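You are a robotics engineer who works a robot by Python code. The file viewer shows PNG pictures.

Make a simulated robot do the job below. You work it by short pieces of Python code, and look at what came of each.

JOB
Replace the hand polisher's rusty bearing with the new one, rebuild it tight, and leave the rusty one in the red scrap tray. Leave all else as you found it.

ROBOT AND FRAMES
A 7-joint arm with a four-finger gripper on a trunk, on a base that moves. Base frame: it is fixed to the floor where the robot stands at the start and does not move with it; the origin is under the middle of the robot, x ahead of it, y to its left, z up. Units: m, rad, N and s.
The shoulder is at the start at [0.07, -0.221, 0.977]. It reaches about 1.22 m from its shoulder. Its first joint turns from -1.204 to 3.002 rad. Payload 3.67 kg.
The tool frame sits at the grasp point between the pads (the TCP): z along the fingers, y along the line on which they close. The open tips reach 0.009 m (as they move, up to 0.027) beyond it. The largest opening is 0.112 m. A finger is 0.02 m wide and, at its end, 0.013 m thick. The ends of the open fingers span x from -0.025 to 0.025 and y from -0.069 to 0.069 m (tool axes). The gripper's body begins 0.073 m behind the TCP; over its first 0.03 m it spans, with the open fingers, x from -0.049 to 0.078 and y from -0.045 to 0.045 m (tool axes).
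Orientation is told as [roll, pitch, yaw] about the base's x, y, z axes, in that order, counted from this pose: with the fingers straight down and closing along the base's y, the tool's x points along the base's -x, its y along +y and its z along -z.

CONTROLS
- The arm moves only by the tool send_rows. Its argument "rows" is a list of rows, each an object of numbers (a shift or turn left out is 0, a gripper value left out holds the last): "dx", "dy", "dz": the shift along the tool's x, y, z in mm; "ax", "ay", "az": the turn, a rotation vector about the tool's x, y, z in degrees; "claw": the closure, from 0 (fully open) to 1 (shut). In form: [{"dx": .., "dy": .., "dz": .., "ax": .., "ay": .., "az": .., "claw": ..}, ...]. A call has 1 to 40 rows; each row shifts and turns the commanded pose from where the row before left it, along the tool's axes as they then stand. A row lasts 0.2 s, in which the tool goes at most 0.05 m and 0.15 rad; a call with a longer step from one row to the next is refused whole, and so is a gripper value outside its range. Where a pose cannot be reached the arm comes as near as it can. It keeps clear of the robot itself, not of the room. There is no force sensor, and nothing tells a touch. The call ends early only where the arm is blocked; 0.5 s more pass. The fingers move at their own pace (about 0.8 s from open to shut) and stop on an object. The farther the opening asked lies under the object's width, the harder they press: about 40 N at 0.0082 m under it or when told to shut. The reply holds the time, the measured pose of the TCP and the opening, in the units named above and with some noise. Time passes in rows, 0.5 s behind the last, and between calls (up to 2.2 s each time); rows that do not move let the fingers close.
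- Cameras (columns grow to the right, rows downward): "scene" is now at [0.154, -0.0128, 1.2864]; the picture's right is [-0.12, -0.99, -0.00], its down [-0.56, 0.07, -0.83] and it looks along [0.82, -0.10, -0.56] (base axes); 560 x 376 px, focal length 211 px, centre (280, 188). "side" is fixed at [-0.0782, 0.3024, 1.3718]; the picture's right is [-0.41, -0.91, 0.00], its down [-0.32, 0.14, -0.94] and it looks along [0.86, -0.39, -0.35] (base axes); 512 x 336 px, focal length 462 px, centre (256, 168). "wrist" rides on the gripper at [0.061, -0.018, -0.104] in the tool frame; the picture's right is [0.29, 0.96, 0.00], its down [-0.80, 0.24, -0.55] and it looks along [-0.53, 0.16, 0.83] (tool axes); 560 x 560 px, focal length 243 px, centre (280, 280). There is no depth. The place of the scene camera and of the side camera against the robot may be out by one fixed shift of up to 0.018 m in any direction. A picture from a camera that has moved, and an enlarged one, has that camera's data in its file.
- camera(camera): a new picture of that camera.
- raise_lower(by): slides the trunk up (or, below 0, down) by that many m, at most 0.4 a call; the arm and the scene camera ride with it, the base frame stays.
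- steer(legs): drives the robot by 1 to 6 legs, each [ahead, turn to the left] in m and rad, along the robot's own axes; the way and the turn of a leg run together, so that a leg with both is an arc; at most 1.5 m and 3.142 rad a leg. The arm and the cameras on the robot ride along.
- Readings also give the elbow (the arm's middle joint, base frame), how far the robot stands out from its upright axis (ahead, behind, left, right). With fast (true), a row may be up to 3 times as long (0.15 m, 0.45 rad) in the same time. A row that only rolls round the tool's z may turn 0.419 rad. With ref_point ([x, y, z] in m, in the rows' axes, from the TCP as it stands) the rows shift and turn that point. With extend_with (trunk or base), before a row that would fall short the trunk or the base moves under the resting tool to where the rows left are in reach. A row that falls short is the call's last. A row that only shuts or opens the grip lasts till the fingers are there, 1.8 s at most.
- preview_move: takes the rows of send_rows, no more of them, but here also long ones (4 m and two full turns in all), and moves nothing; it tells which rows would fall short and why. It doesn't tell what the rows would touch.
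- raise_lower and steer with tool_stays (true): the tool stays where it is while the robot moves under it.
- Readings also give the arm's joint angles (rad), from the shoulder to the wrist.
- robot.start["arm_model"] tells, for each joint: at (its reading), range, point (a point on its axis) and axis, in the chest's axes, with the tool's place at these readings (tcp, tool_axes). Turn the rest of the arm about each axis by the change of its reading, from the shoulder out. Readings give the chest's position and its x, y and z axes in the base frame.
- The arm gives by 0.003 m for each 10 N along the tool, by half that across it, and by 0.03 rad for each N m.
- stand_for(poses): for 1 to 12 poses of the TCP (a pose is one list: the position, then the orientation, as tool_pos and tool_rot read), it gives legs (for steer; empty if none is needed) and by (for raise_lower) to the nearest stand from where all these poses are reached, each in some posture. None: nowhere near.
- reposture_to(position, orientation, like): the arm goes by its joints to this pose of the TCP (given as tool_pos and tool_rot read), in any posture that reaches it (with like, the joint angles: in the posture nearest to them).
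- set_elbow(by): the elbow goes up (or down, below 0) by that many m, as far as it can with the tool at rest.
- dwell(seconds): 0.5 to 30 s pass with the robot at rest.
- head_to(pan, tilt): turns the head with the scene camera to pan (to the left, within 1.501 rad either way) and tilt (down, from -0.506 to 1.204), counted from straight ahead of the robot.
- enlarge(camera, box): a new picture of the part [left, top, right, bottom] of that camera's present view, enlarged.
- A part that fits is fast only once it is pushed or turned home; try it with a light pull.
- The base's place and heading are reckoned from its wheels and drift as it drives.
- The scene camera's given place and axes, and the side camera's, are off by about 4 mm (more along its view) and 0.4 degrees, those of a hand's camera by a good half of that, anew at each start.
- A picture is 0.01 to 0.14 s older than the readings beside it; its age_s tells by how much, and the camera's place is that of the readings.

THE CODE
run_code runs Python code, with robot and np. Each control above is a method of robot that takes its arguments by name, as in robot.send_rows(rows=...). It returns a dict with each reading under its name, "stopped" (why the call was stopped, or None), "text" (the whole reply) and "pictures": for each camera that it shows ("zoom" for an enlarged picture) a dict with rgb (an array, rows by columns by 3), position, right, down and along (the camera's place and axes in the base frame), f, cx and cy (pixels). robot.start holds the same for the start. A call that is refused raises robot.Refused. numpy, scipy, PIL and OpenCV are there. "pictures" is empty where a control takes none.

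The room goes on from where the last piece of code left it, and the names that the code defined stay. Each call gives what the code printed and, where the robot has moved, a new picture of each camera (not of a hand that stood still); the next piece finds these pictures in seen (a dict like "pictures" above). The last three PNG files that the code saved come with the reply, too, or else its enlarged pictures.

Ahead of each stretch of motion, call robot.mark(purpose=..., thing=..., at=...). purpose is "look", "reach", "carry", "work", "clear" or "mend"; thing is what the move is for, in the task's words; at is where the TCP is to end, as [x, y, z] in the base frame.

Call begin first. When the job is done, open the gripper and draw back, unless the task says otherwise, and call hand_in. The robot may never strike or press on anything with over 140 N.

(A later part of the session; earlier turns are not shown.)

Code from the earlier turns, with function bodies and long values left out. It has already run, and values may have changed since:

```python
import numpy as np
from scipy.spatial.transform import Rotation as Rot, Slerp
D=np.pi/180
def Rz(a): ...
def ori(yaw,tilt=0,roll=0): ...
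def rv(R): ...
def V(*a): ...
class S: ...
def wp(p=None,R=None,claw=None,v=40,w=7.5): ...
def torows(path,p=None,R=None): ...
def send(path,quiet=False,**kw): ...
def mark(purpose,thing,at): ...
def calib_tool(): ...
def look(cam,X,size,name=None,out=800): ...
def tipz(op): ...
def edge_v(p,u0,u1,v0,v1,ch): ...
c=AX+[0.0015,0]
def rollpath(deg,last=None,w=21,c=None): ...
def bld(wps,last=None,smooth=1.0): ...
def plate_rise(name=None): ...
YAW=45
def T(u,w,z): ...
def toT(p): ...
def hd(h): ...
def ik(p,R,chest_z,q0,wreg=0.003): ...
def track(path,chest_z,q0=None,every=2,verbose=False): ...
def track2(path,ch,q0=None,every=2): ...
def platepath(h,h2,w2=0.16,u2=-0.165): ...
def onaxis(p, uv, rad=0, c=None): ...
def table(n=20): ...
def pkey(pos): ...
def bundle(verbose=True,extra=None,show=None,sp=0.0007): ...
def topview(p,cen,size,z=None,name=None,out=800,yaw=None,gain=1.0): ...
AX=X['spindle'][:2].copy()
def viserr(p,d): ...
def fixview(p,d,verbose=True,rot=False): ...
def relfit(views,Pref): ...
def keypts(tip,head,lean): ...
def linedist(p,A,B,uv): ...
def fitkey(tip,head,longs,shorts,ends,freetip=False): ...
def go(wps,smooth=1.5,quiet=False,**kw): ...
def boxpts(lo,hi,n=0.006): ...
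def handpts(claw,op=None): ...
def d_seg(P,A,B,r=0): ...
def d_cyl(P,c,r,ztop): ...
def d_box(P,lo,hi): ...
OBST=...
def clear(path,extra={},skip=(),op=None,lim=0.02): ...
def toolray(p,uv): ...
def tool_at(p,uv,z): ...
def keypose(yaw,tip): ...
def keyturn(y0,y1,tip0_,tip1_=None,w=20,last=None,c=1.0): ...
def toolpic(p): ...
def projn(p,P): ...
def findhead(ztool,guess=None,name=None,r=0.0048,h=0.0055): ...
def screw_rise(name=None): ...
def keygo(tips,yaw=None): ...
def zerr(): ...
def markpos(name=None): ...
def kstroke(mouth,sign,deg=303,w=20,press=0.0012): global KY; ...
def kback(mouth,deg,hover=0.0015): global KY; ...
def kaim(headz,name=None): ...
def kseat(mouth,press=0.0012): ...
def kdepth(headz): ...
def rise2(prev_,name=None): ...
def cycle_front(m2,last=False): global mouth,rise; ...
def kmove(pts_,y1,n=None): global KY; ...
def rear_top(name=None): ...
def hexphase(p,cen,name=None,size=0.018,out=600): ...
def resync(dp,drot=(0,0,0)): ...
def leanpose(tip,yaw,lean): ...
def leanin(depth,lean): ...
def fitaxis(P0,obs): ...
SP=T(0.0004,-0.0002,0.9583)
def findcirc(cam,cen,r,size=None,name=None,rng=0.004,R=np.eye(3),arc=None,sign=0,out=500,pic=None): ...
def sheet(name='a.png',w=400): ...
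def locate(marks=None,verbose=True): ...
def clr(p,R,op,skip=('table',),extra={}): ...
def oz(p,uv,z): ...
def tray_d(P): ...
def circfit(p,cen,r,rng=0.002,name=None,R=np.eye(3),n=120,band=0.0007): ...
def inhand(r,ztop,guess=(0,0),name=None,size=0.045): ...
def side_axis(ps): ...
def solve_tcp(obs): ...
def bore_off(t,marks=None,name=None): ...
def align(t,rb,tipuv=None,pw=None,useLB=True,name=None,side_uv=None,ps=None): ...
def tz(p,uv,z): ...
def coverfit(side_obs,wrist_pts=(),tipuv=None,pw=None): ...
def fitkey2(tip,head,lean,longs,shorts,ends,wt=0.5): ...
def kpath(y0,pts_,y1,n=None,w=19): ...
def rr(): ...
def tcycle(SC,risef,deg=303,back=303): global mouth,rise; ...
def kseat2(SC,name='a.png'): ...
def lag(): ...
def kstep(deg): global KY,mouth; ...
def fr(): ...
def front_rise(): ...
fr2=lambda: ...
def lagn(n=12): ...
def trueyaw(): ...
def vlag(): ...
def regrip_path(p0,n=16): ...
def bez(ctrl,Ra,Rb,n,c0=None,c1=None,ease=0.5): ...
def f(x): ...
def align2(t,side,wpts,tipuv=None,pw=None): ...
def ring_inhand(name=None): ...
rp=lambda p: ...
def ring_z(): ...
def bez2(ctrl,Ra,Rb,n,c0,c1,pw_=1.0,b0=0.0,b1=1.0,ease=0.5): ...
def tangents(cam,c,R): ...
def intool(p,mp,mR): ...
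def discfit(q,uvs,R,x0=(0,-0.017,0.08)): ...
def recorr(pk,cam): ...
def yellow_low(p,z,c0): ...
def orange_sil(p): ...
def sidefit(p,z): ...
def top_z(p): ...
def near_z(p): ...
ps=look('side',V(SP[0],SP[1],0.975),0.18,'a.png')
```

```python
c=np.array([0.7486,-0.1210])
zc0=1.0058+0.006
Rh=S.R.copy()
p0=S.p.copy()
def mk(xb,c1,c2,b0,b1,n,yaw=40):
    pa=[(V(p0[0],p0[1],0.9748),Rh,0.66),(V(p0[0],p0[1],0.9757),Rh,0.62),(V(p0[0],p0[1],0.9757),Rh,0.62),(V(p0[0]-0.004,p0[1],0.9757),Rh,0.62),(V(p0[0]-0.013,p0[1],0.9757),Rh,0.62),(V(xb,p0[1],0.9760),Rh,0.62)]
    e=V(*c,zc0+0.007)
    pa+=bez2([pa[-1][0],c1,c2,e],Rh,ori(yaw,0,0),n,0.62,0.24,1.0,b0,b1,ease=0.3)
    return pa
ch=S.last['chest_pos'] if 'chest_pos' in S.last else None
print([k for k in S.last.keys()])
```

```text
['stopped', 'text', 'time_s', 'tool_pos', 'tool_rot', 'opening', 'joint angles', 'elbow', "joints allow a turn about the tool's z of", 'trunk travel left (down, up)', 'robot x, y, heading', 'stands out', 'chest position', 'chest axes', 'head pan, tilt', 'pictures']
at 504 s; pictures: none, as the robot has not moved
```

```python
ch=np.array(S.last['chest position']); print(ch)
for (xb,c1,c2,b0,b1,n) in [(0.648,V(0.61,-0.12,0.98),V(0.64,-0.12,1.10),0.1,1.0,20),(0.648,V(0.615,-0.12,0.985),V(0.68,-0.12,1.09),0.08,0.95,20),(0.648,V(0.62,-0.12,0.985),V(0.66,-0.12,1.08),0.05,0.95,20)]:
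    pa=mk(xb,c1,c2,b0,b1,n)
    clear(pa[6:],skip=(),lim=0.03) if False else None
    # clearance from row 6 on
    sp,sR,sc=S.p,S.R,S.c
    S.p,S.R,S.c=pa[5]
    clear(pa[6:],lim=0.03)
    S.p,S.R,S.c=sp,sR,sc
    qs,e,el=track2(pa,ch,S.q)
    print(np.round(np.max(qs,0),2),np.round(np.min(qs,0),2),np.round(np.max(e),4)); print(np.round(qs[-1],2))
    rows=torows(pa); print(max(np.linalg.norm([r.get(k,0) for k in('ax','ay','az')]) for r in rows))
    d=[round(float(OBST['plate'](handpts(cc)@R.T+p).min()*1000),1) for p,R,cc in pa]; print(d)
```

```text
[-0.0216 -0.002   1.2404]
clearance mm {'lugs': (19.9, 0), 'ring': (29.2, 0), 'plate': (6.1, 19)} of 20
[2.53 1.06 1.39 2.42 0.81 1.55 0.18] [ 1.13 -0.28 -0.06  1.72 -0.58 -0.7  -1.04] 0.0001
[ 2.4  -0.28 -0.06  1.72  0.38 -0.7  -0.85]
9.266133943601572
[-18.3, -18.2, -18.2, -14.2, -5.2, 5.5, 9.5, 13.3, 17.0, 20.0, 21.2, 20.7, 19.0, 16.1, 13.1, 10.7, 11.2, 12.3, 13.0, 13.3, 13.3, 13.8, 14.5, 13.2, 10.4, 6.1]
clearance mm {'lugs': (20.0, 0), 'ring': (28.9, 0), 'plate': (-1.0, 8)} of 20
[2.51 1.04 1.39 2.39 0.69 1.55 0.18] [ 1.13 -0.25 -0.03  1.72 -0.58 -0.69 -0.99] 0.0001
[ 2.4  -0.25 -0.03  1.72  0.32 -0.69 -0.8 ]
9.585655803725766
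[-18.3, -18.2, -18.2, -14.2, -5.2, 5.5, 8.8, 11.7, 14.2, 15.2, 14.2, 11.6, 7.7, 2.6, -1.0, -0.4, 1.4, 1.8, 4.5, 7.1, 11.8, 14.9, 16.4, 16.1, 12.9, 6.1]
clearance mm {'lugs': (19.9, 0), 'ring': (28.7, 0), 'plate': (-0.2, 9)} of 20
[2.52 1.05 1.39 2.39 0.7  1.55 0.18] [ 1.13 -0.26 -0.04  1.72 -0.58 -0.69 -1.01] 0.0001
[ 2.4  -0.25 -0.04  1.72  0.34 -0.69 -0.82]
9.266133943601556
[-18.3, -18.2, -18.2, -14.2, -5.2, 5.5, 8.4, 11.3, 13.6, 14.5, 13.7, 12.0, 9.1, 5.2, 1.3, 0.0, 1.0, 3.9, 4.0, 6.0, 8.3, 11.8, 13.8, 14.2, 11.9, 6.1]
at 504 s; pictures: none, as the robot has not moved
```

```python
print(len(S.log), [type(x) for x in S.log[-1]])
for i,L in enumerate(S.log[:32]):
    print(i,np.round(L[0],3),np.round(L[3],2),np.round(L[4][2],3))
print('...')
for i,L in list(enumerate(S.log))[-16:]:
    print(i,np.round(L[0],3),np.round(L[3],2),np.round(L[4][2],3))
print([ (j['range']) for j in robot.start['arm_model']['joints']] if 'joints' in robot.start['arm_model'] else robot.start['arm_model'])
pa=mk(0.648,V(0.61,-0.12,0.98),V(0.64,-0.12,1.10),0.1,1.0,22)
qs,e,el=track2(pa,ch,S.q,every=1); print(np.round(qs,2))
r=robot.preview_move(rows=torows(pa)); print(r['text'])
```

```text
232 [<class 'numpy.ndarray'>, <class 'numpy.ndarray'>, <class 'tuple'>, <class 'numpy.ndarray'>, <class 'numpy.ndarray'>, <class 'numpy.ndarray'>, <class 'numpy.ndarray'>]
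0 [0.474 0.254 1.132] [ 2.2   0.07  1.7   1.66  2.21  1.67 -1.48] 0.978
1 [0.628 0.04  1.118] [ 2.37  0.4   1.28  1.7   2.3   1.56 -0.22] 0.978
2 [ 0.75  -0.122  1.02 ] [2.55 0.37 0.64 1.64 2.49 1.24 2.4 ] 0.978
3 [ 0.747 -0.123  1.005] [2.54 0.37 0.63 1.67 2.48 1.21 2.41] 0.978
4 [ 0.747 -0.123  1.005] [2.5  0.42 0.71 1.67 2.4  1.25 2.06] 0.978
5 [ 0.748 -0.123  1.005] [2.43 0.48 0.82 1.66 2.31 1.32 1.58] 0.977
6 [ 0.748 -0.12   1.009] [ 2.    0.65  1.47  1.66  1.92  1.69 -2.9 ] 0.977
7 [ 0.749 -0.121  1.009] [ 2.01  0.65  1.46  1.66  1.93  1.7  -2.82] 0.977
8 [ 0.749 -0.121  1.011] [ 2.01  0.65  1.47  1.66  1.93  1.7  -2.82] 0.976
9 [ 0.75  -0.122  1.013] [ 2.01  0.65  1.46  1.66  1.93  1.7  -2.82] 0.977
10 [ 0.748 -0.122  1.014] [ 2.01  0.65  1.46  1.65  1.93  1.7  -2.82] 0.976
11 [ 0.725 -0.123  1.208] [ 2.    0.65  1.47  1.66  1.93  1.7  -2.82] 1.175
12 [ 0.639 -0.122  0.976] [ 1.41  0.84  1.21  2.4  -0.43  1.63  0.24] 1.177
13 [ 0.67  -0.119  0.976] [ 1.43  0.83  1.22  2.34 -0.4   1.58  0.26] 1.177
14 [ 0.671 -0.119  0.976] [ 1.43  0.83  1.22  2.34 -0.4   1.58  0.26] 1.177
15 [ 0.67  -0.12   0.997] [ 1.46  0.83  1.25  2.36 -0.35  1.58  0.23] 1.173
16 [0.534 0.059 0.876] [ 1.    0.46  1.3   2.3  -0.71  1.83  0.02] 1.175
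17 [0.534 0.059 0.876] [ 0.96  0.46  1.25  2.21 -0.77  1.79  0.1 ] 1.234
18 [0.535 0.058 0.847] [ 0.93  0.45  1.23  2.16 -0.8   1.78  0.13] 1.234
19 [0.535 0.058 0.847] [ 0.94  0.45  1.23  2.16 -0.8   1.78  0.14] 1.234
20 [0.502 0.055 0.848] [ 0.85  0.47  1.26  2.2  -0.88  1.78  0.08] 1.234
21 [ 0.75  -0.123  0.986] [ 1.42  0.67  1.73  1.72  1.46  1.65 -1.92] 1.233
22 [ 0.749 -0.121  0.943] [ 1.37  0.66  1.71  1.71  1.41  1.6  -1.92] 1.236
23 [ 0.749 -0.121  0.943] [ 1.37  0.66  1.7   1.71  1.41  1.6  -1.92] 1.236
24 [ 0.749 -0.122  0.955] [ 1.38  0.67  1.72  1.72  1.42  1.62 -1.92] 1.235
25 [ 0.612 -0.106  0.841] [ 1.23  0.75  1.62  2.01  1.26  1.51 -1.7 ] 1.234
26 [ 0.612 -0.106  0.839] [ 1.23  0.75  1.62  2.01  1.26  1.51 -1.7 ] 1.235
27 [ 0.746 -0.129  0.986] [ 1.42  0.68  1.73  1.73  1.46  1.65 -1.93] 1.234
28 [ 0.747 -0.128  0.958] [ 1.38  0.68  1.73  1.72  1.43  1.62 -1.93] 1.237
29 [ 0.747 -0.131  0.959] [ 1.38  0.68  1.72  1.72  1.42  1.62 -1.93] 1.237
30 [ 0.746 -0.128  0.998] [ 1.41  0.68  1.75  1.73  1.46  1.67 -1.92] 1.237
31 [ 0.593 -0.221  0.849] [ 1.22  0.97  1.64  2.08  1.29  1.48 -1.84] 1.233
...
216 [ 0.612 -0.107  0.84 ] [ 1.95  0.48  0.7   2.    1.63  0.82 -1.61] 1.239
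217 [ 0.748 -0.122  0.957] [ 2.    0.5   0.83  1.72  1.92  1.03 -1.99] 1.239
218 [ 0.749 -0.121  0.945] [ 1.99  0.49  0.82  1.71  1.92  1.01 -1.99] 1.239
219 [ 0.749 -0.121  0.942] [ 1.99  0.49  0.82  1.71  1.91  1.01 -1.99] 1.24
220 [ 0.749 -0.121  0.942] [ 1.99  0.49  0.82  1.71  1.91  1.01 -1.98] 1.239
221 [ 0.749 -0.121  0.942] [ 1.99  0.49  0.82  1.71  1.91  1.01 -1.98] 1.239
222 [ 0.751 -0.122  0.941] [ 1.99  0.49  0.82  1.71  1.91  1.01 -1.99] 1.239
223 [0.495 0.056 0.846] [ 1.08  0.36  1.    2.2  -0.72  1.98  0.27] 1.238
224 [0.536 0.058 0.846] [ 0.99  0.43  1.16  2.15 -0.76  1.83  0.2 ] 1.239
225 [0.536 0.058 0.846] [ 1.    0.43  1.16  2.15 -0.76  1.83  0.19] 1.239
226 [0.536 0.058 0.846] [ 1.    0.43  1.16  2.15 -0.76  1.83  0.19] 1.239
227 [0.536 0.059 0.867] [ 0.96  0.45  1.23  2.18 -0.77  1.8   0.12] 1.239
228 [ 0.673 -0.12   0.991] [ 1.18  0.84  1.4   2.28 -0.52  1.51  0.17] 1.238
229 [ 0.673 -0.119  0.982] [ 1.17  0.84  1.39  2.27 -0.54  1.51  0.18] 1.238
230 [ 0.673 -0.12   0.975] [ 1.16  0.84  1.38  2.26 -0.55  1.51  0.19] 1.238
231 [ 0.673 -0.12   0.975] [ 1.14  0.84  1.39  2.26 -0.57  1.51  0.18] 1.24
{'at': [2.19632, 0.07086, 1.70554, 1.65894, 2.21116, 1.66871, -1.47655], 'range': [[-1.15192, 2.96706], [-0.40143, 2.56563], [-2.56563, 2.56563], [0.03491, 2.51327], [-2.86234, 2.86234], [-2.00713, 2.00713], [-3.00197, 3.00197]], 'point': [[0.0698, -0.1361, 0.0001], [0.0698, -0.2214, 0.0001], [0.196, -0.2324, 0.0913], [0.4894, -0.2221, 0.3094], [0.5046, -0.0693, 0.3462], [0.4743, 0.2542, 0.3781], [0.4743, 0.2542, 0.3231]], 'axis': [[0.0, -1.0, 0.0001], [0.5857, -0.0001, -0.8105], [0.8085, -0.0708, 0.5842], [-0.5881, -0.1339, 0.7976], [-0.0928, 0.9909, 0.0978], [-0.9956, -0.0932, -0.0007], [0.0007, 0.0001, -1.0]], 'slides': [False, False, False, False, False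, False, False], 'tcp': [0.4744, 0.2542, 0.1566], 'tool_axes': [[-1.0, 0.0009, -0.0007], [0.0009, 1.0, 0.0001], [0.0007, 0.0001, -1.0]]}
[[ 1.14  0.84  1.39  2.26 -0.56  1.5   0.18]
 [ 1.15  0.84  1.39  2.26 -0.55  1.5   0.18]
 [ 1.15  0.84  1.39  2.26 -0.55  1.5   0.18]
 [ 1.14  0.84  1.39  2.27 -0.56  1.51  0.18]
 [ 1.14  0.84  1.39  2.29 -0.57  1.52  0.17]
 [ 1.13  0.85  1.38  2.31 -0.58  1.54  0.17]
 [ 1.13  0.85  1.38  2.32 -0.58  1.55  0.17]
 [ 1.13  0.85  1.38  2.32 -0.58  1.55  0.16]
 [ 1.14  0.86  1.37  2.34 -0.57  1.53  0.14]
 [ 1.18  0.9   1.35  2.36 -0.52  1.43  0.08]
 [ 1.24  0.94  1.33  2.39 -0.46  1.33 -0.  ]
 [ 1.3   0.99  1.3   2.4  -0.38  1.21 -0.09]
 [ 1.38  1.02  1.27  2.41 -0.27  1.09 -0.2 ]
 [ 1.47  1.05  1.24  2.42 -0.14  0.97 -0.33]
 [ 1.58  1.06  1.19  2.41  0.02  0.86 -0.48]
 [ 1.71  1.06  1.12  2.39  0.2   0.75 -0.65]
 [ 1.85  1.04  1.02  2.36  0.41  0.66 -0.84]
 [ 2.01  0.98  0.89  2.31  0.63  0.57 -1.03]
 [ 2.17  0.89  0.74  2.27  0.86  0.46 -1.23]
 [ 2.33  0.74  0.57  2.21  1.11  0.32 -1.45]
 [ 2.32  0.71  0.6   2.15  1.52  0.38 -1.91]
 [ 2.27  0.72  0.68  2.09  1.74  0.52 -2.21]
 [ 2.23  0.69  0.74  2.02  1.85  0.64 -2.4 ]
 [ 2.2   0.66  0.77  1.96  1.92  0.75 -2.54]
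 [ 2.18  0.62  0.79  1.89  1.97  0.85 -2.65]
 [ 2.15  0.57  0.8   1.83  2.    0.93 -2.75]
 [ 2.13  0.53  0.81  1.78  2.02  1.   -2.84]
 [ 2.11  0.49  0.81  1.72  2.02  1.06 -2.91]
 [ 2.11  0.49  0.81  1.72  2.02  1.06 -2.91]]
every row is in reach
at 506 s; pictures: scene, wrist, side
```

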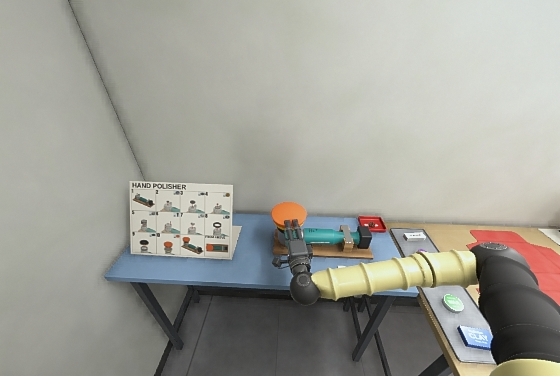

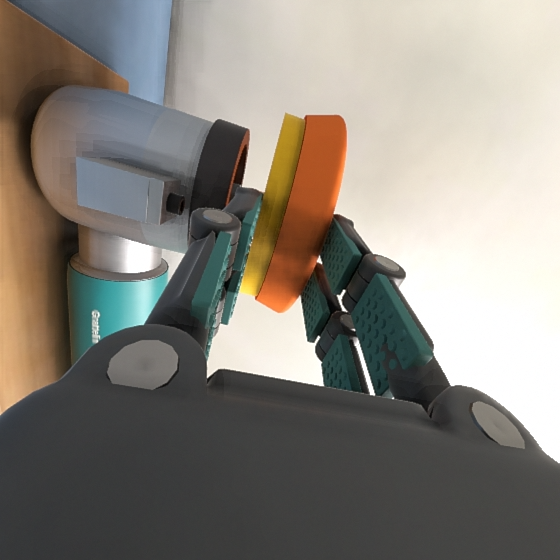

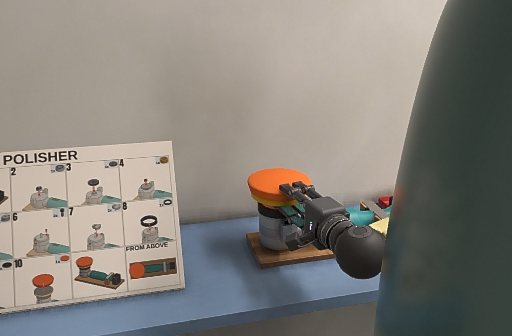

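```python
def mk2(xb,c1,c2,t0,t1,r0,r1,n,yaw=38):
    pa=[(V(p0[0],p0[1],0.9748),Rh,0.66),(V(p0[0],p0[1],0.9757),Rh,0.62),(V(p0[0],p0[1],0.9757),Rh,0.62),(V(p0[0]-0.004,p0[1],0.9757),Rh,0.62),(V(p0[0]-0.013,p0[1],0.9757),Rh,0.62),(V(xb,p0[1],0.9760),Rh,0.62)]
    e=V(*c,zc0+0.008)
    ctrl=np.array([pa[-1][0],c1,c2,e])
    ss=lambda x:(lambda u:0.5*u+0.5*(3*u*u-2*u**3))(np.clip(x,0,1))
    for s in np.linspace(0,1,n+1)[1:]:
        a=s+0.25*s*s*(1-s)*2
        p=(1-a)**3*ctrl[0]+3*(1-a)**2*a*ctrl[1]+3*(1-a)*a**2*ctrl[2]+a**3*ctrl[3]
        tl=ss((s-t0)/(t1-t0)); rl=ss((s-r0)/(r1-r0))
        R=Rot.from_rotvec([0,tl*np.pi/2,0]).as_matrix()@Rh@Rz(-(yaw+90)*rl*D)
        pa.append((p,R,0.62+(0.24-0.62)*ss((s-0.3)/0.6)))
    return pa
for args in [(0.648,V(0.60,-0.12,0.98),V(0.65,-0.12,1.10),0.05,0.9,0.1,1.0,22),(0.648,V(0.60,-0.12,0.985),V(0.67,-0.12,1.10),0.03,0.85,0.2,1.0,22)]:
    pa=mk2(*args)
    print(np.abs(pa[-1][1]-ori(38,0,0)).max())
    qs,e,el=track2(pa,ch,S.q,every=1); print(np.round(qs[::3],2),np.round(qs[-1],2),qs[:,3].max(),qs[:,5].min())
    rows=torows(pa); print(max(np.linalg.norm([r.get(k,0) for k in('ax','ay','az')]) for r in rows))
    d=[round(float(OBST['plate'](handpts(cc)@R.T+p).min()*1000),1) for p,R,cc in pa]; print(d)
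    sp,sR,sc=S.p,S.R,S.c
    S.p,S.R,S.c=pa[5]
    clear(pa[6:],lim=0.04)
    S.p,S.R,S.c=sp,sR,sc
    print(robot.preview_move(rows=rows)['text'])
```

```text
1.1102230246251565e-16
[[ 1.14  0.84  1.39  2.26 -0.56  1.5   0.18]
 [ 1.14  0.84  1.39  2.27 -0.56  1.51  0.18]
 [ 1.13  0.85  1.38  2.32 -0.58  1.55  0.16]
 [ 1.2   0.86  1.4   2.39 -0.33  1.56 -0.01]
 [ 1.37  0.87  1.41  2.43  0.11  1.54 -0.34]
 [ 1.56  0.86  1.43  2.36  0.62  1.46 -0.79]
 [ 1.68  0.83  1.43  2.2   1.08  1.39 -1.38]
 [ 1.71  0.77  1.45  2.    1.42  1.42 -1.97]
 [ 1.68  0.7   1.46  1.81  1.61  1.49 -2.46]
 [ 1.66  0.67  1.46  1.72  1.63  1.5  -2.76]] [ 1.66  0.67  1.46  1.72  1.63  1.5  -2.76] 2.4282880832701284 1.3939181682508377
10.02461026384759
[-18.3, -18.2, -18.2, -14.2, -5.2, 5.5, 11.5, 17.2, 20.6, 23.2, 25.2, 26.7, 27.9, 29.0, 29.8, 29.3, 29.1, 29.3, 29.3, 29.3, 29.1, 28.0, 26.3, 24.1, 21.6, 18.3, 12.7, 7.1]
clearance mm {'head': (35.4, 0), 'lugs': (21.3, 0), 'ring': (30.2, 0), 'plate': (7.1, 21)} of 22
every row is in reach
1.1102230246251565e-16
[[ 1.14  0.84  1.39  2.26 -0.56  1.5   0.18]
 [ 1.14  0.84  1.39  2.27 -0.56  1.51  0.18]
 [ 1.13  0.85  1.38  2.33 -0.56  1.55  0.16]
 [ 1.18  0.87  1.45  2.4  -0.26  1.55  0.09]
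 [ 1.34  0.87  1.49  2.42  0.21  1.53 -0.19]
 [ 1.52  0.86  1.51  2.32  0.73  1.46 -0.67]
 [ 1.63  0.82  1.52  2.14  1.17  1.44 -1.3 ]
 [ 1.65  0.75  1.52  1.94  1.47  1.5  -1.93]
 [ 1.63  0.69  1.53  1.78  1.61  1.56 -2.45]
 [ 1.61  0.67  1.52  1.72  1.59  1.54 -2.76]] [ 1.61  0.67  1.52  1.72  1.59  1.54 -2.76] 2.421180791470796 1.437781408503612
10.782265510855828
[-18.3, -18.2, -18.2, -14.2, -5.2, 5.5, 11.7, 16.4, 19.4, 21.6, 23.3, 24.7, 26.0, 27.2, 27.2, 25.9, 25.7, 26.2, 27.0, 27.9, 28.6, 28.8, 27.7, 26.0, 23.2, 18.4, 12.7, 7.1]
clearance mm {'head': (35.6, 0), 'lugs': (21.4, 0), 'ring': (30.5, 0), 'plate': (7.1, 21)} of 22
every row is in reach
at 510 s; pictures: scene, wrist, side
```

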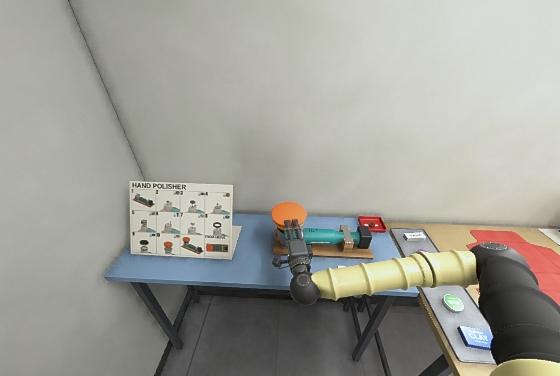

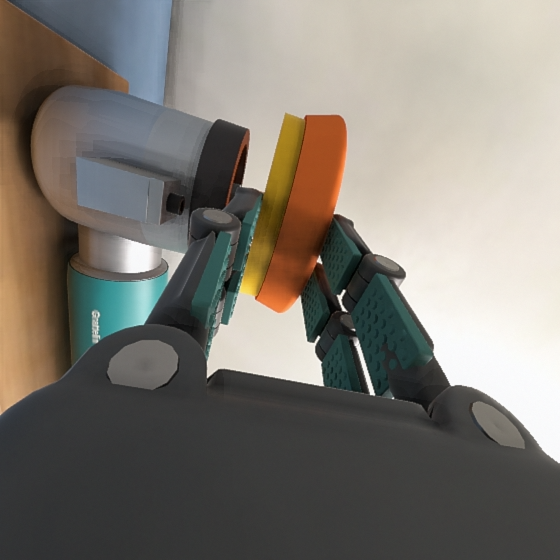

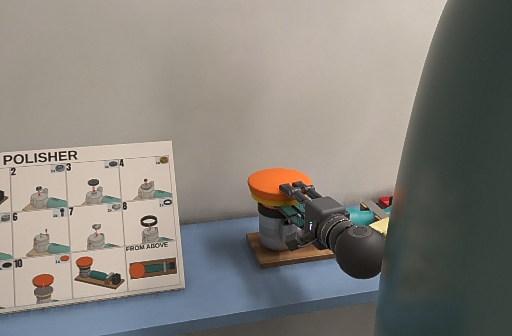

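```python
pa=mk2(0.648,V(0.60,-0.12,0.98),V(0.655,-0.12,1.095),0.05,0.9,0.1,1.0,27)
print(max(np.linalg.norm([r.get(k,0) for k in('ax','ay','az')]) for r in torows(pa)))
mark('clear','backing plate',pa[2][0])
send(pa[:3])
ps=look('side',V(SP[0],SP[1],0.975),0.18,'a.png')
print(top_z(ps),near_z(ps))
```

```text
8.164333447039024
t 510.6 stopped None | meas [ 0.6726 -0.1195  0.9753] rpy [ 90.2    0.37 -90.2 ] | meas-cmd mm [ 0.95  0.31 -0.41] deg [ 0.37 -0.21 -0.2 ] | open 0.0422 
   q [ 1.143  0.84   1.395  2.262 -0.559  1.503  0.188] elbow [0.3851, -0.584, 1.0803] chest z 1.2408 base [-0.023, 0.0028, -0.001]
-0.23890432784456905 -0.37479160292253066
at 511 s; pictures: scene, wrist, side, a.png
```

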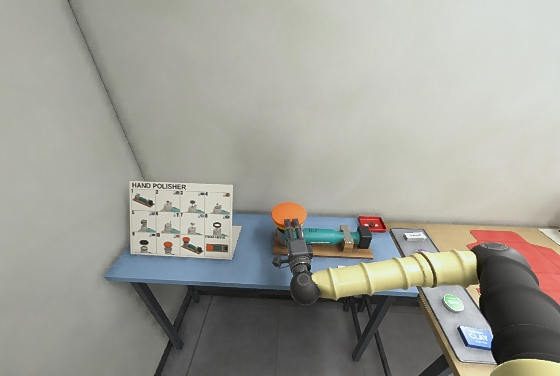

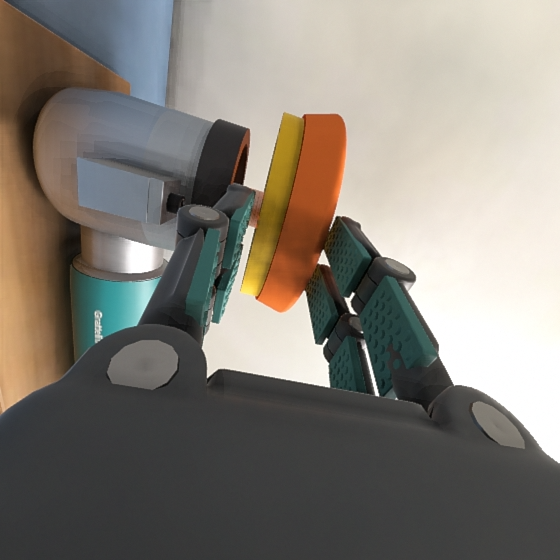

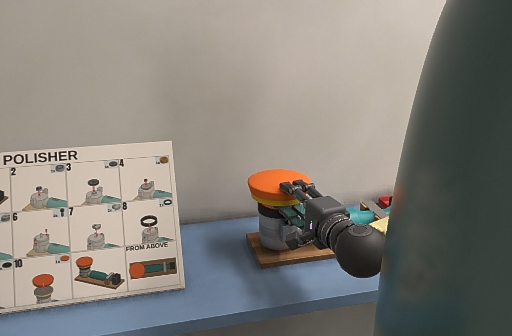

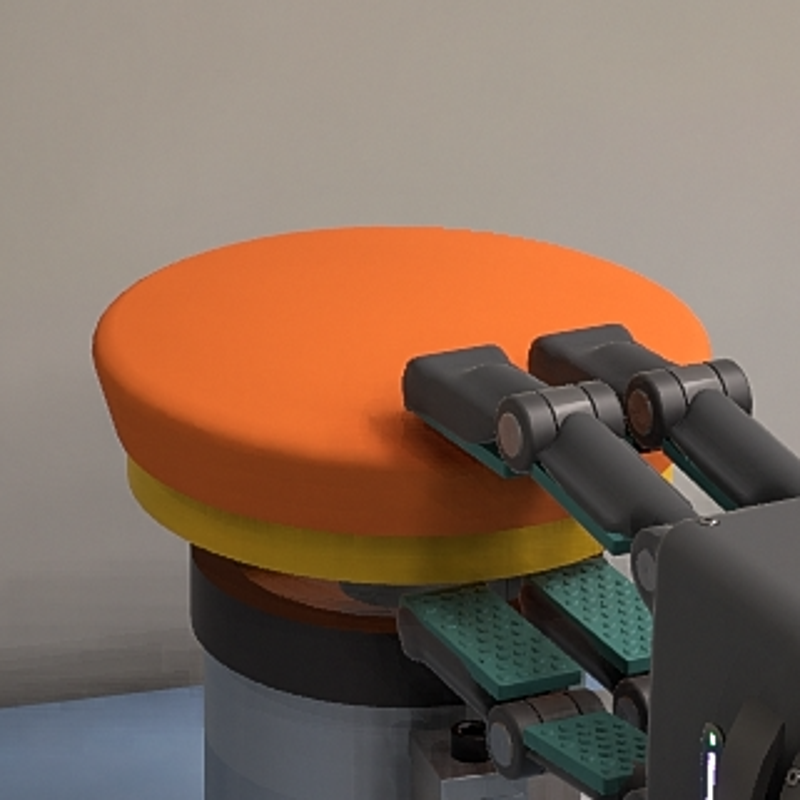

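```python
mark('reach','backing plate (top of its pad)',pa[-1][0])
send(pa[3:])
YAW=38
print(S.last["joints allow a turn about the tool's z of"])
print('rise',plate_rise('a.png'))
print(zerr())
```

```text
t 517.1 stopped None | meas [ 0.7484 -0.1218  1.0193] rpy [ 0.2   0.02 37.87] | meas-cmd mm [-0.16 -0.8  -0.48] deg [ 0.14  0.14 -0.13] | open 0.0851 
   q [ 1.707  0.667  1.391  1.721  1.665  1.461 -2.765] elbow [0.4736, -0.5161, 1.2896] chest z 1.2376 base [-0.023, 0.0028, -0.001]
[5.76, -0.175]
rise 6.821151117801906
[-0.5 -0.6 -1.7]
at 517 s; pictures: scene, wrist, side, a.png
```

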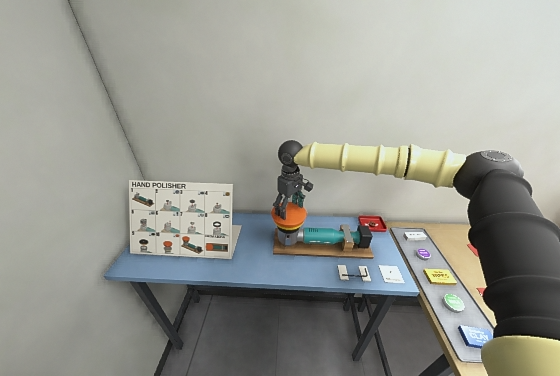

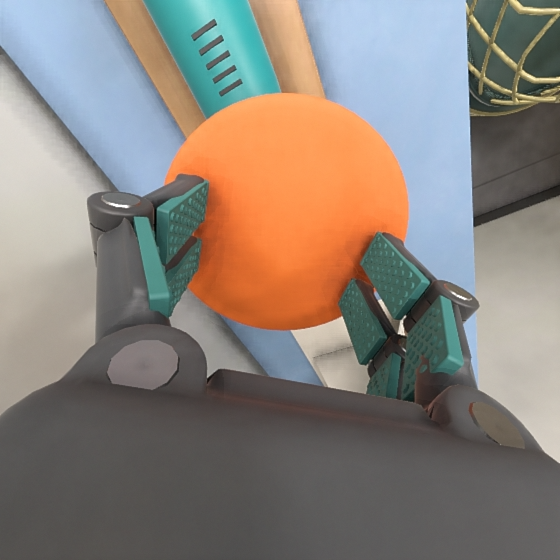

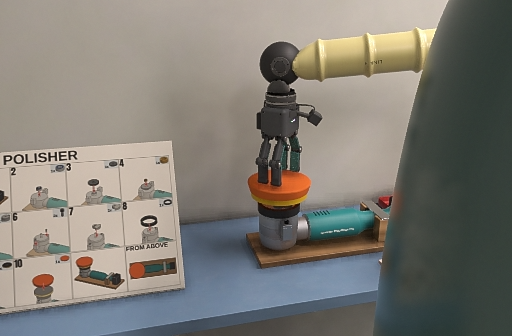

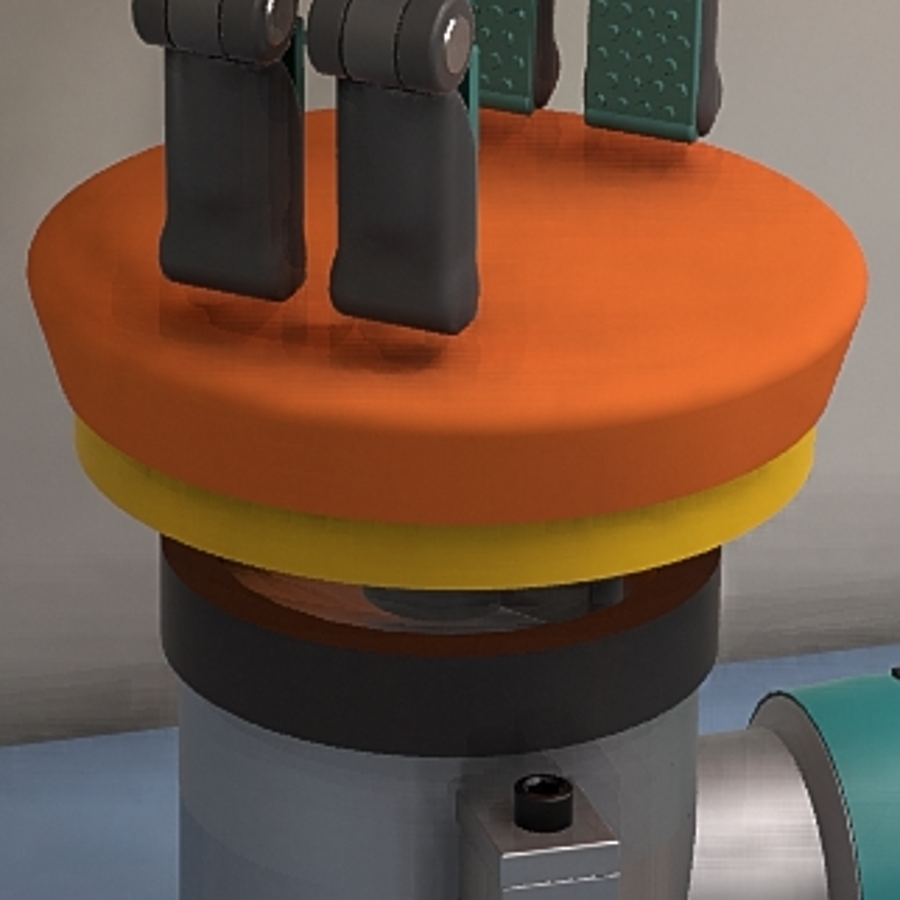

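```python
def stroke_cw(zc,press=0.004,y_lo=-282,y_hi=38,lift=0.005,w=21,sink=0.0013):
    global YAW
    pa=[]
    if abs(YAW-y_hi)>1:
        pa=bld([wp(V(*c,zc+lift),v=10)],smooth=0.5)
        pa+=rollpath(y_hi-YAW,pa[-1],w=23)
        pa+=bld([wp(V(*c,zc-press),v=7)],pa[-1],smooth=0.5)
    else:
        pa=bld([wp(V(*c,zc-press),v=7)],smooth=0.5)
    rp=rollpath(y_lo-y_hi,pa[-1],w=w)
    pa+=[(p-V(0,0,sink*(i+1)/len(rp)),R,cc) for i,(p,R,cc) in enumerate(rp)]
    YAW=y_lo
    return send(pa)
mark('work','backing plate',V(*c,1.0065))
stroke_cw(1.0118,press=0.004)
print('rise',[round(plate_rise('a.png'),2) for _ in range(2)],zerr(),lag(),S.last["joints allow a turn about the tool's z of"])
```

```text
t 521.4 stopped None | meas [ 0.7496 -0.1202  1.0113] rpy [ 0.02 -0.11 78.11] | meas-cmd mm [0.95 0.81 4.8 ] deg [0.11 0.   0.11] | open 0.0851 
   q [1.813 0.637 1.222 1.717 1.738 1.346 2.805] elbow [0.4759, -0.5045, 1.3347] chest z 1.2403 base [-0.023, 0.0028, -0.001]
rise [np.float64(5.43), np.float64(5.43)] [4.8 5.3 3.1] 0.11 [0.175, -5.76]
at 521 s; pictures: scene, wrist, side, a.png
```

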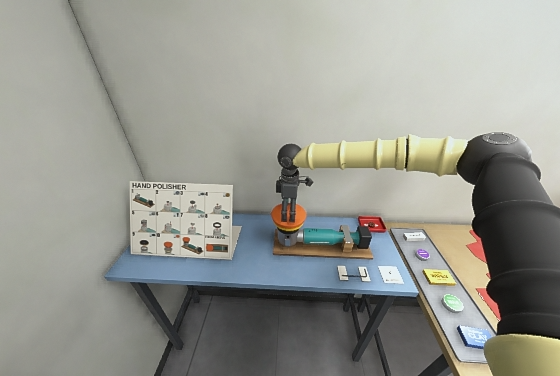

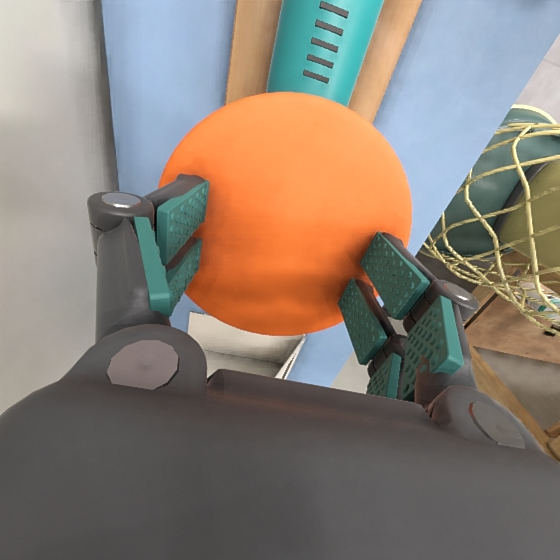

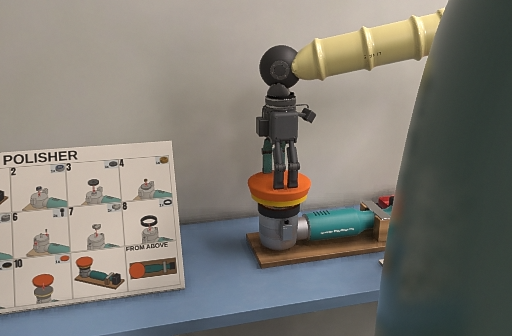

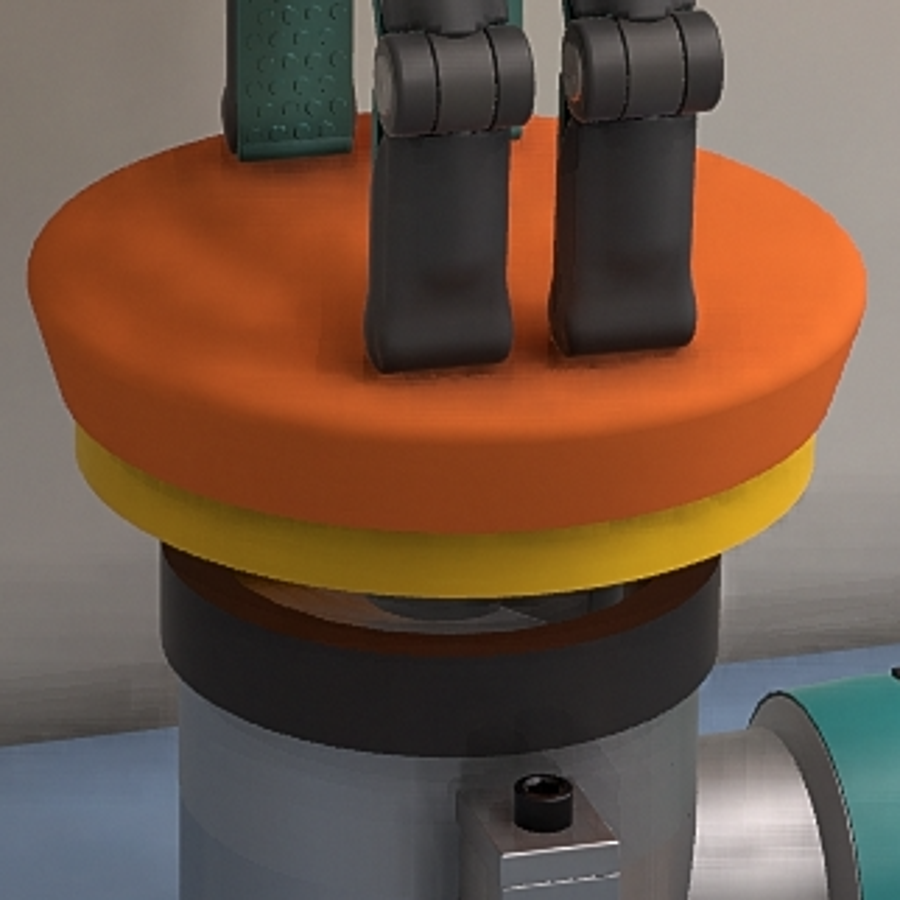

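```python
rise=5.43
for k in range(3):
    zc=1.0058+rise/1000
    mark('work','backing plate',V(*c,zc-0.0053))
    stroke_cw(zc,press=0.004)
    r_=np.mean([plate_rise('a.png') for _ in range(2)])
    print('rise',round(r_,2),'sank',round(rise-r_,2),zerr(),lag())
    ok=(rise-r_)>1.0 and S.last['stopped'] is None
    rise=r_
    if not ok: break
```

```text
t 529.0 stopped None | meas [ 0.7488 -0.1195  1.0104] rpy [ 0.02  0.05 78.27] | meas-cmd mm [0.22 1.52 4.5 ] deg [-0.04  0.03  0.27] | open 0.0847 
   q [1.798 0.642 1.246 1.719 1.726 1.361 2.805] elbow [0.4767, -0.5067, 1.3261] chest z 1.2389 base [-0.023, 0.0028, -0.001]
rise 4.11 sank 1.32 [4.5 4.4 3.6] 0.27
t 536.7 stopped None | meas [ 0.7492 -0.1194  1.0094] rpy [-0.03 -0.07 78.36] | meas-cmd mm [0.55 1.61 4.84] deg [ 0.07 -0.04  0.36] | open 0.0847 
   q [1.773 0.649 1.276 1.721 1.705 1.377 2.806] elbow [0.4759, -0.5089, 1.3173] chest z 1.24 base [-0.023, 0.0028, -0.001]
rise 2.82 sank 1.29 [4.8 5.4 3.5] 0.36
t 544.6 stopped None | meas [ 0.7487 -0.1206  1.0067] rpy [ 0.01  0.01 78.55] | meas-cmd mm [0.05 0.36 3.35] deg [-0.    0.01  0.55] | open 0.0847 
   q [1.761 0.651 1.293 1.719 1.698 1.391 2.806] elbow [0.4779, -0.5093, 1.3097] chest z 1.2383 base [-0.023, 0.0028, -0.001]
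rise 1.46 sank 1.36 [3.4 5.  3.4] 0.55
at 545 s; pictures: scene, wrist, side, a.png
```

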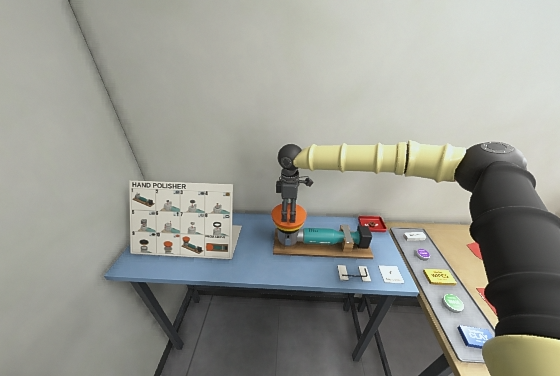

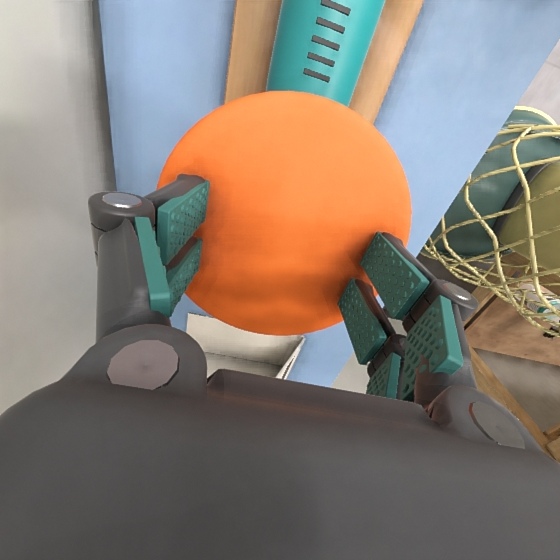

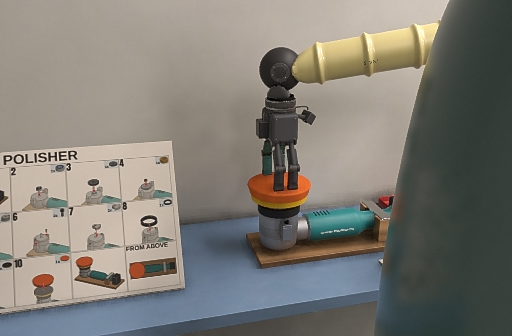

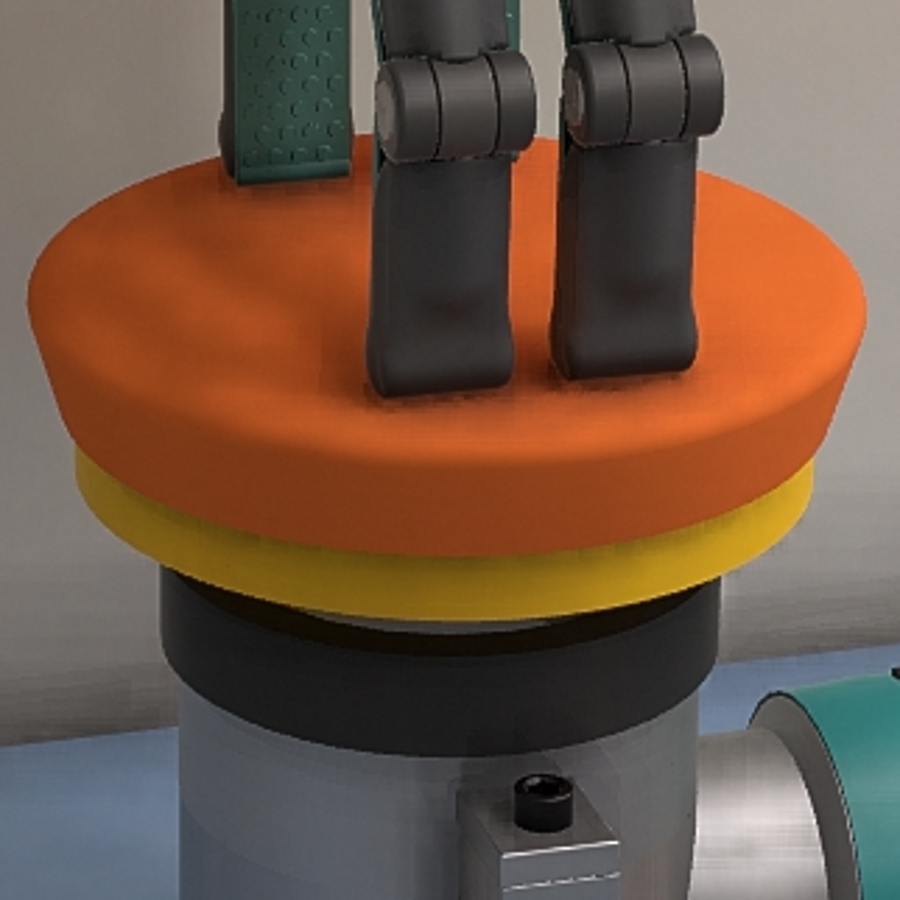

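```python
zc=1.0058+rise/1000
mark('work','backing plate',V(*c,zc-0.0063))
stroke_cw(zc,press=0.005)
r_=np.mean([plate_rise('a.png') for _ in range(3)])
print('rise',round(r_,2),'sank',round(rise-r_,2),zerr(),lag()); rise=r_
for i in range(3,7): 
    L=S.log[i]; print(i,np.round(L[0],4),np.round(L[3],3),L[2], np.round(L[5],4), np.round(Rot.from_matrix(L[1]@L[6].T).as_rotvec()/D,2) if L[6].shape==(3,3) and L[1].shape==(3,3) else (L[1],L[6]))
```

```text
t 552.3 stopped None | meas [ 0.7491 -0.1187  1.0074] rpy [-0.08 -0.26 79.34] | meas-cmd mm [0.52 2.34 6.47] deg [ 0.24 -0.13  1.34] | open 0.085 
   q [1.735 0.656 1.326 1.721 1.677 1.408 2.796] elbow [0.477, -0.5132, 1.3019] chest z 1.2388 base [-0.023, 0.0028, -0.001]
rise 0.81 sank 0.65 [6.5 6.6 4.7] 1.34
3 [ 0.7474 -0.1231  1.0052] [2.543 0.37  0.63  1.667 2.478 1.208 2.414] (array([ 0.7524, -0.1849,  1.1088]), array([[-0.993 , -0.1026, -0.0589],
       [-0.118 ,  0.8272,  0.5494],
       [-0.0076,  0.5525, -0.8335]])) [ 0.7483 -0.1217  0.996 ] (array([-0.007,  0.   ,  1.399]), array([[-0.1736, -0.9848,  0.    ],
       [-0.9848,  0.1736,  0.    ],
       [ 0.    ,  0.    , -1.    ]]))
4 [ 0.7469 -0.1227  1.0053] [2.498 0.424 0.714 1.667 2.4   1.255 2.061] (array([ 0.777, -0.177,  1.11 ]), array([[-0.8631, -0.4243, -0.274 ],
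       [-0.505 ,  0.7163,  0.4816],
       [-0.0081,  0.554 , -0.8325]])) [ 0.7483 -0.1217  0.996 ] (array([-0.006, -0.001,  1.809]), array([[ 0.2588, -0.9659,  0.    ],
       [-0.9659, -0.2588,  0.    ],
       [ 0.    ,  0.    , -1.    ]]))
5 [ 0.7482 -0.1229  1.005 ] [2.433 0.476 0.819 1.658 2.313 1.321 1.581] (array([ 0.8021, -0.1525,  1.1113]), array([[-0.48  , -0.7316, -0.4841],
       [-0.8772,  0.4005,  0.2647],
       [ 0.0003,  0.5517, -0.834 ]])) [ 0.7503 -0.1217  0.986 ] (array([0.001, 0.003, 2.347]), array([[ 0.7071, -0.7071,  0.    ],
       [-0.7071, -0.7071,  0.    ],
       [ 0.    ,  0.    , -1.    ]]))
6 [ 0.7485 -0.1198  1.0086] [ 2.004  0.648  1.466  1.66   1.922  1.693 -2.904] (array([ 0.717 , -0.1762,  1.1121]), array([[-0.8781,  0.3933,  0.2725],
       [ 0.4784,  0.7306,  0.4872],
       [-0.0075,  0.5582, -0.8297]])) [ 0.7498 -0.1217  0.9995] (array([-0.005, -0.007,  0.78 ]), array([[-0.7071, -0.7071,  0.    ],
       [-0.7071,  0.7071,  0.    ],
       [ 0.    ,  0.    , -1.    ]]))
at 552 s; pictures: scene, wrist, side, a.png
```

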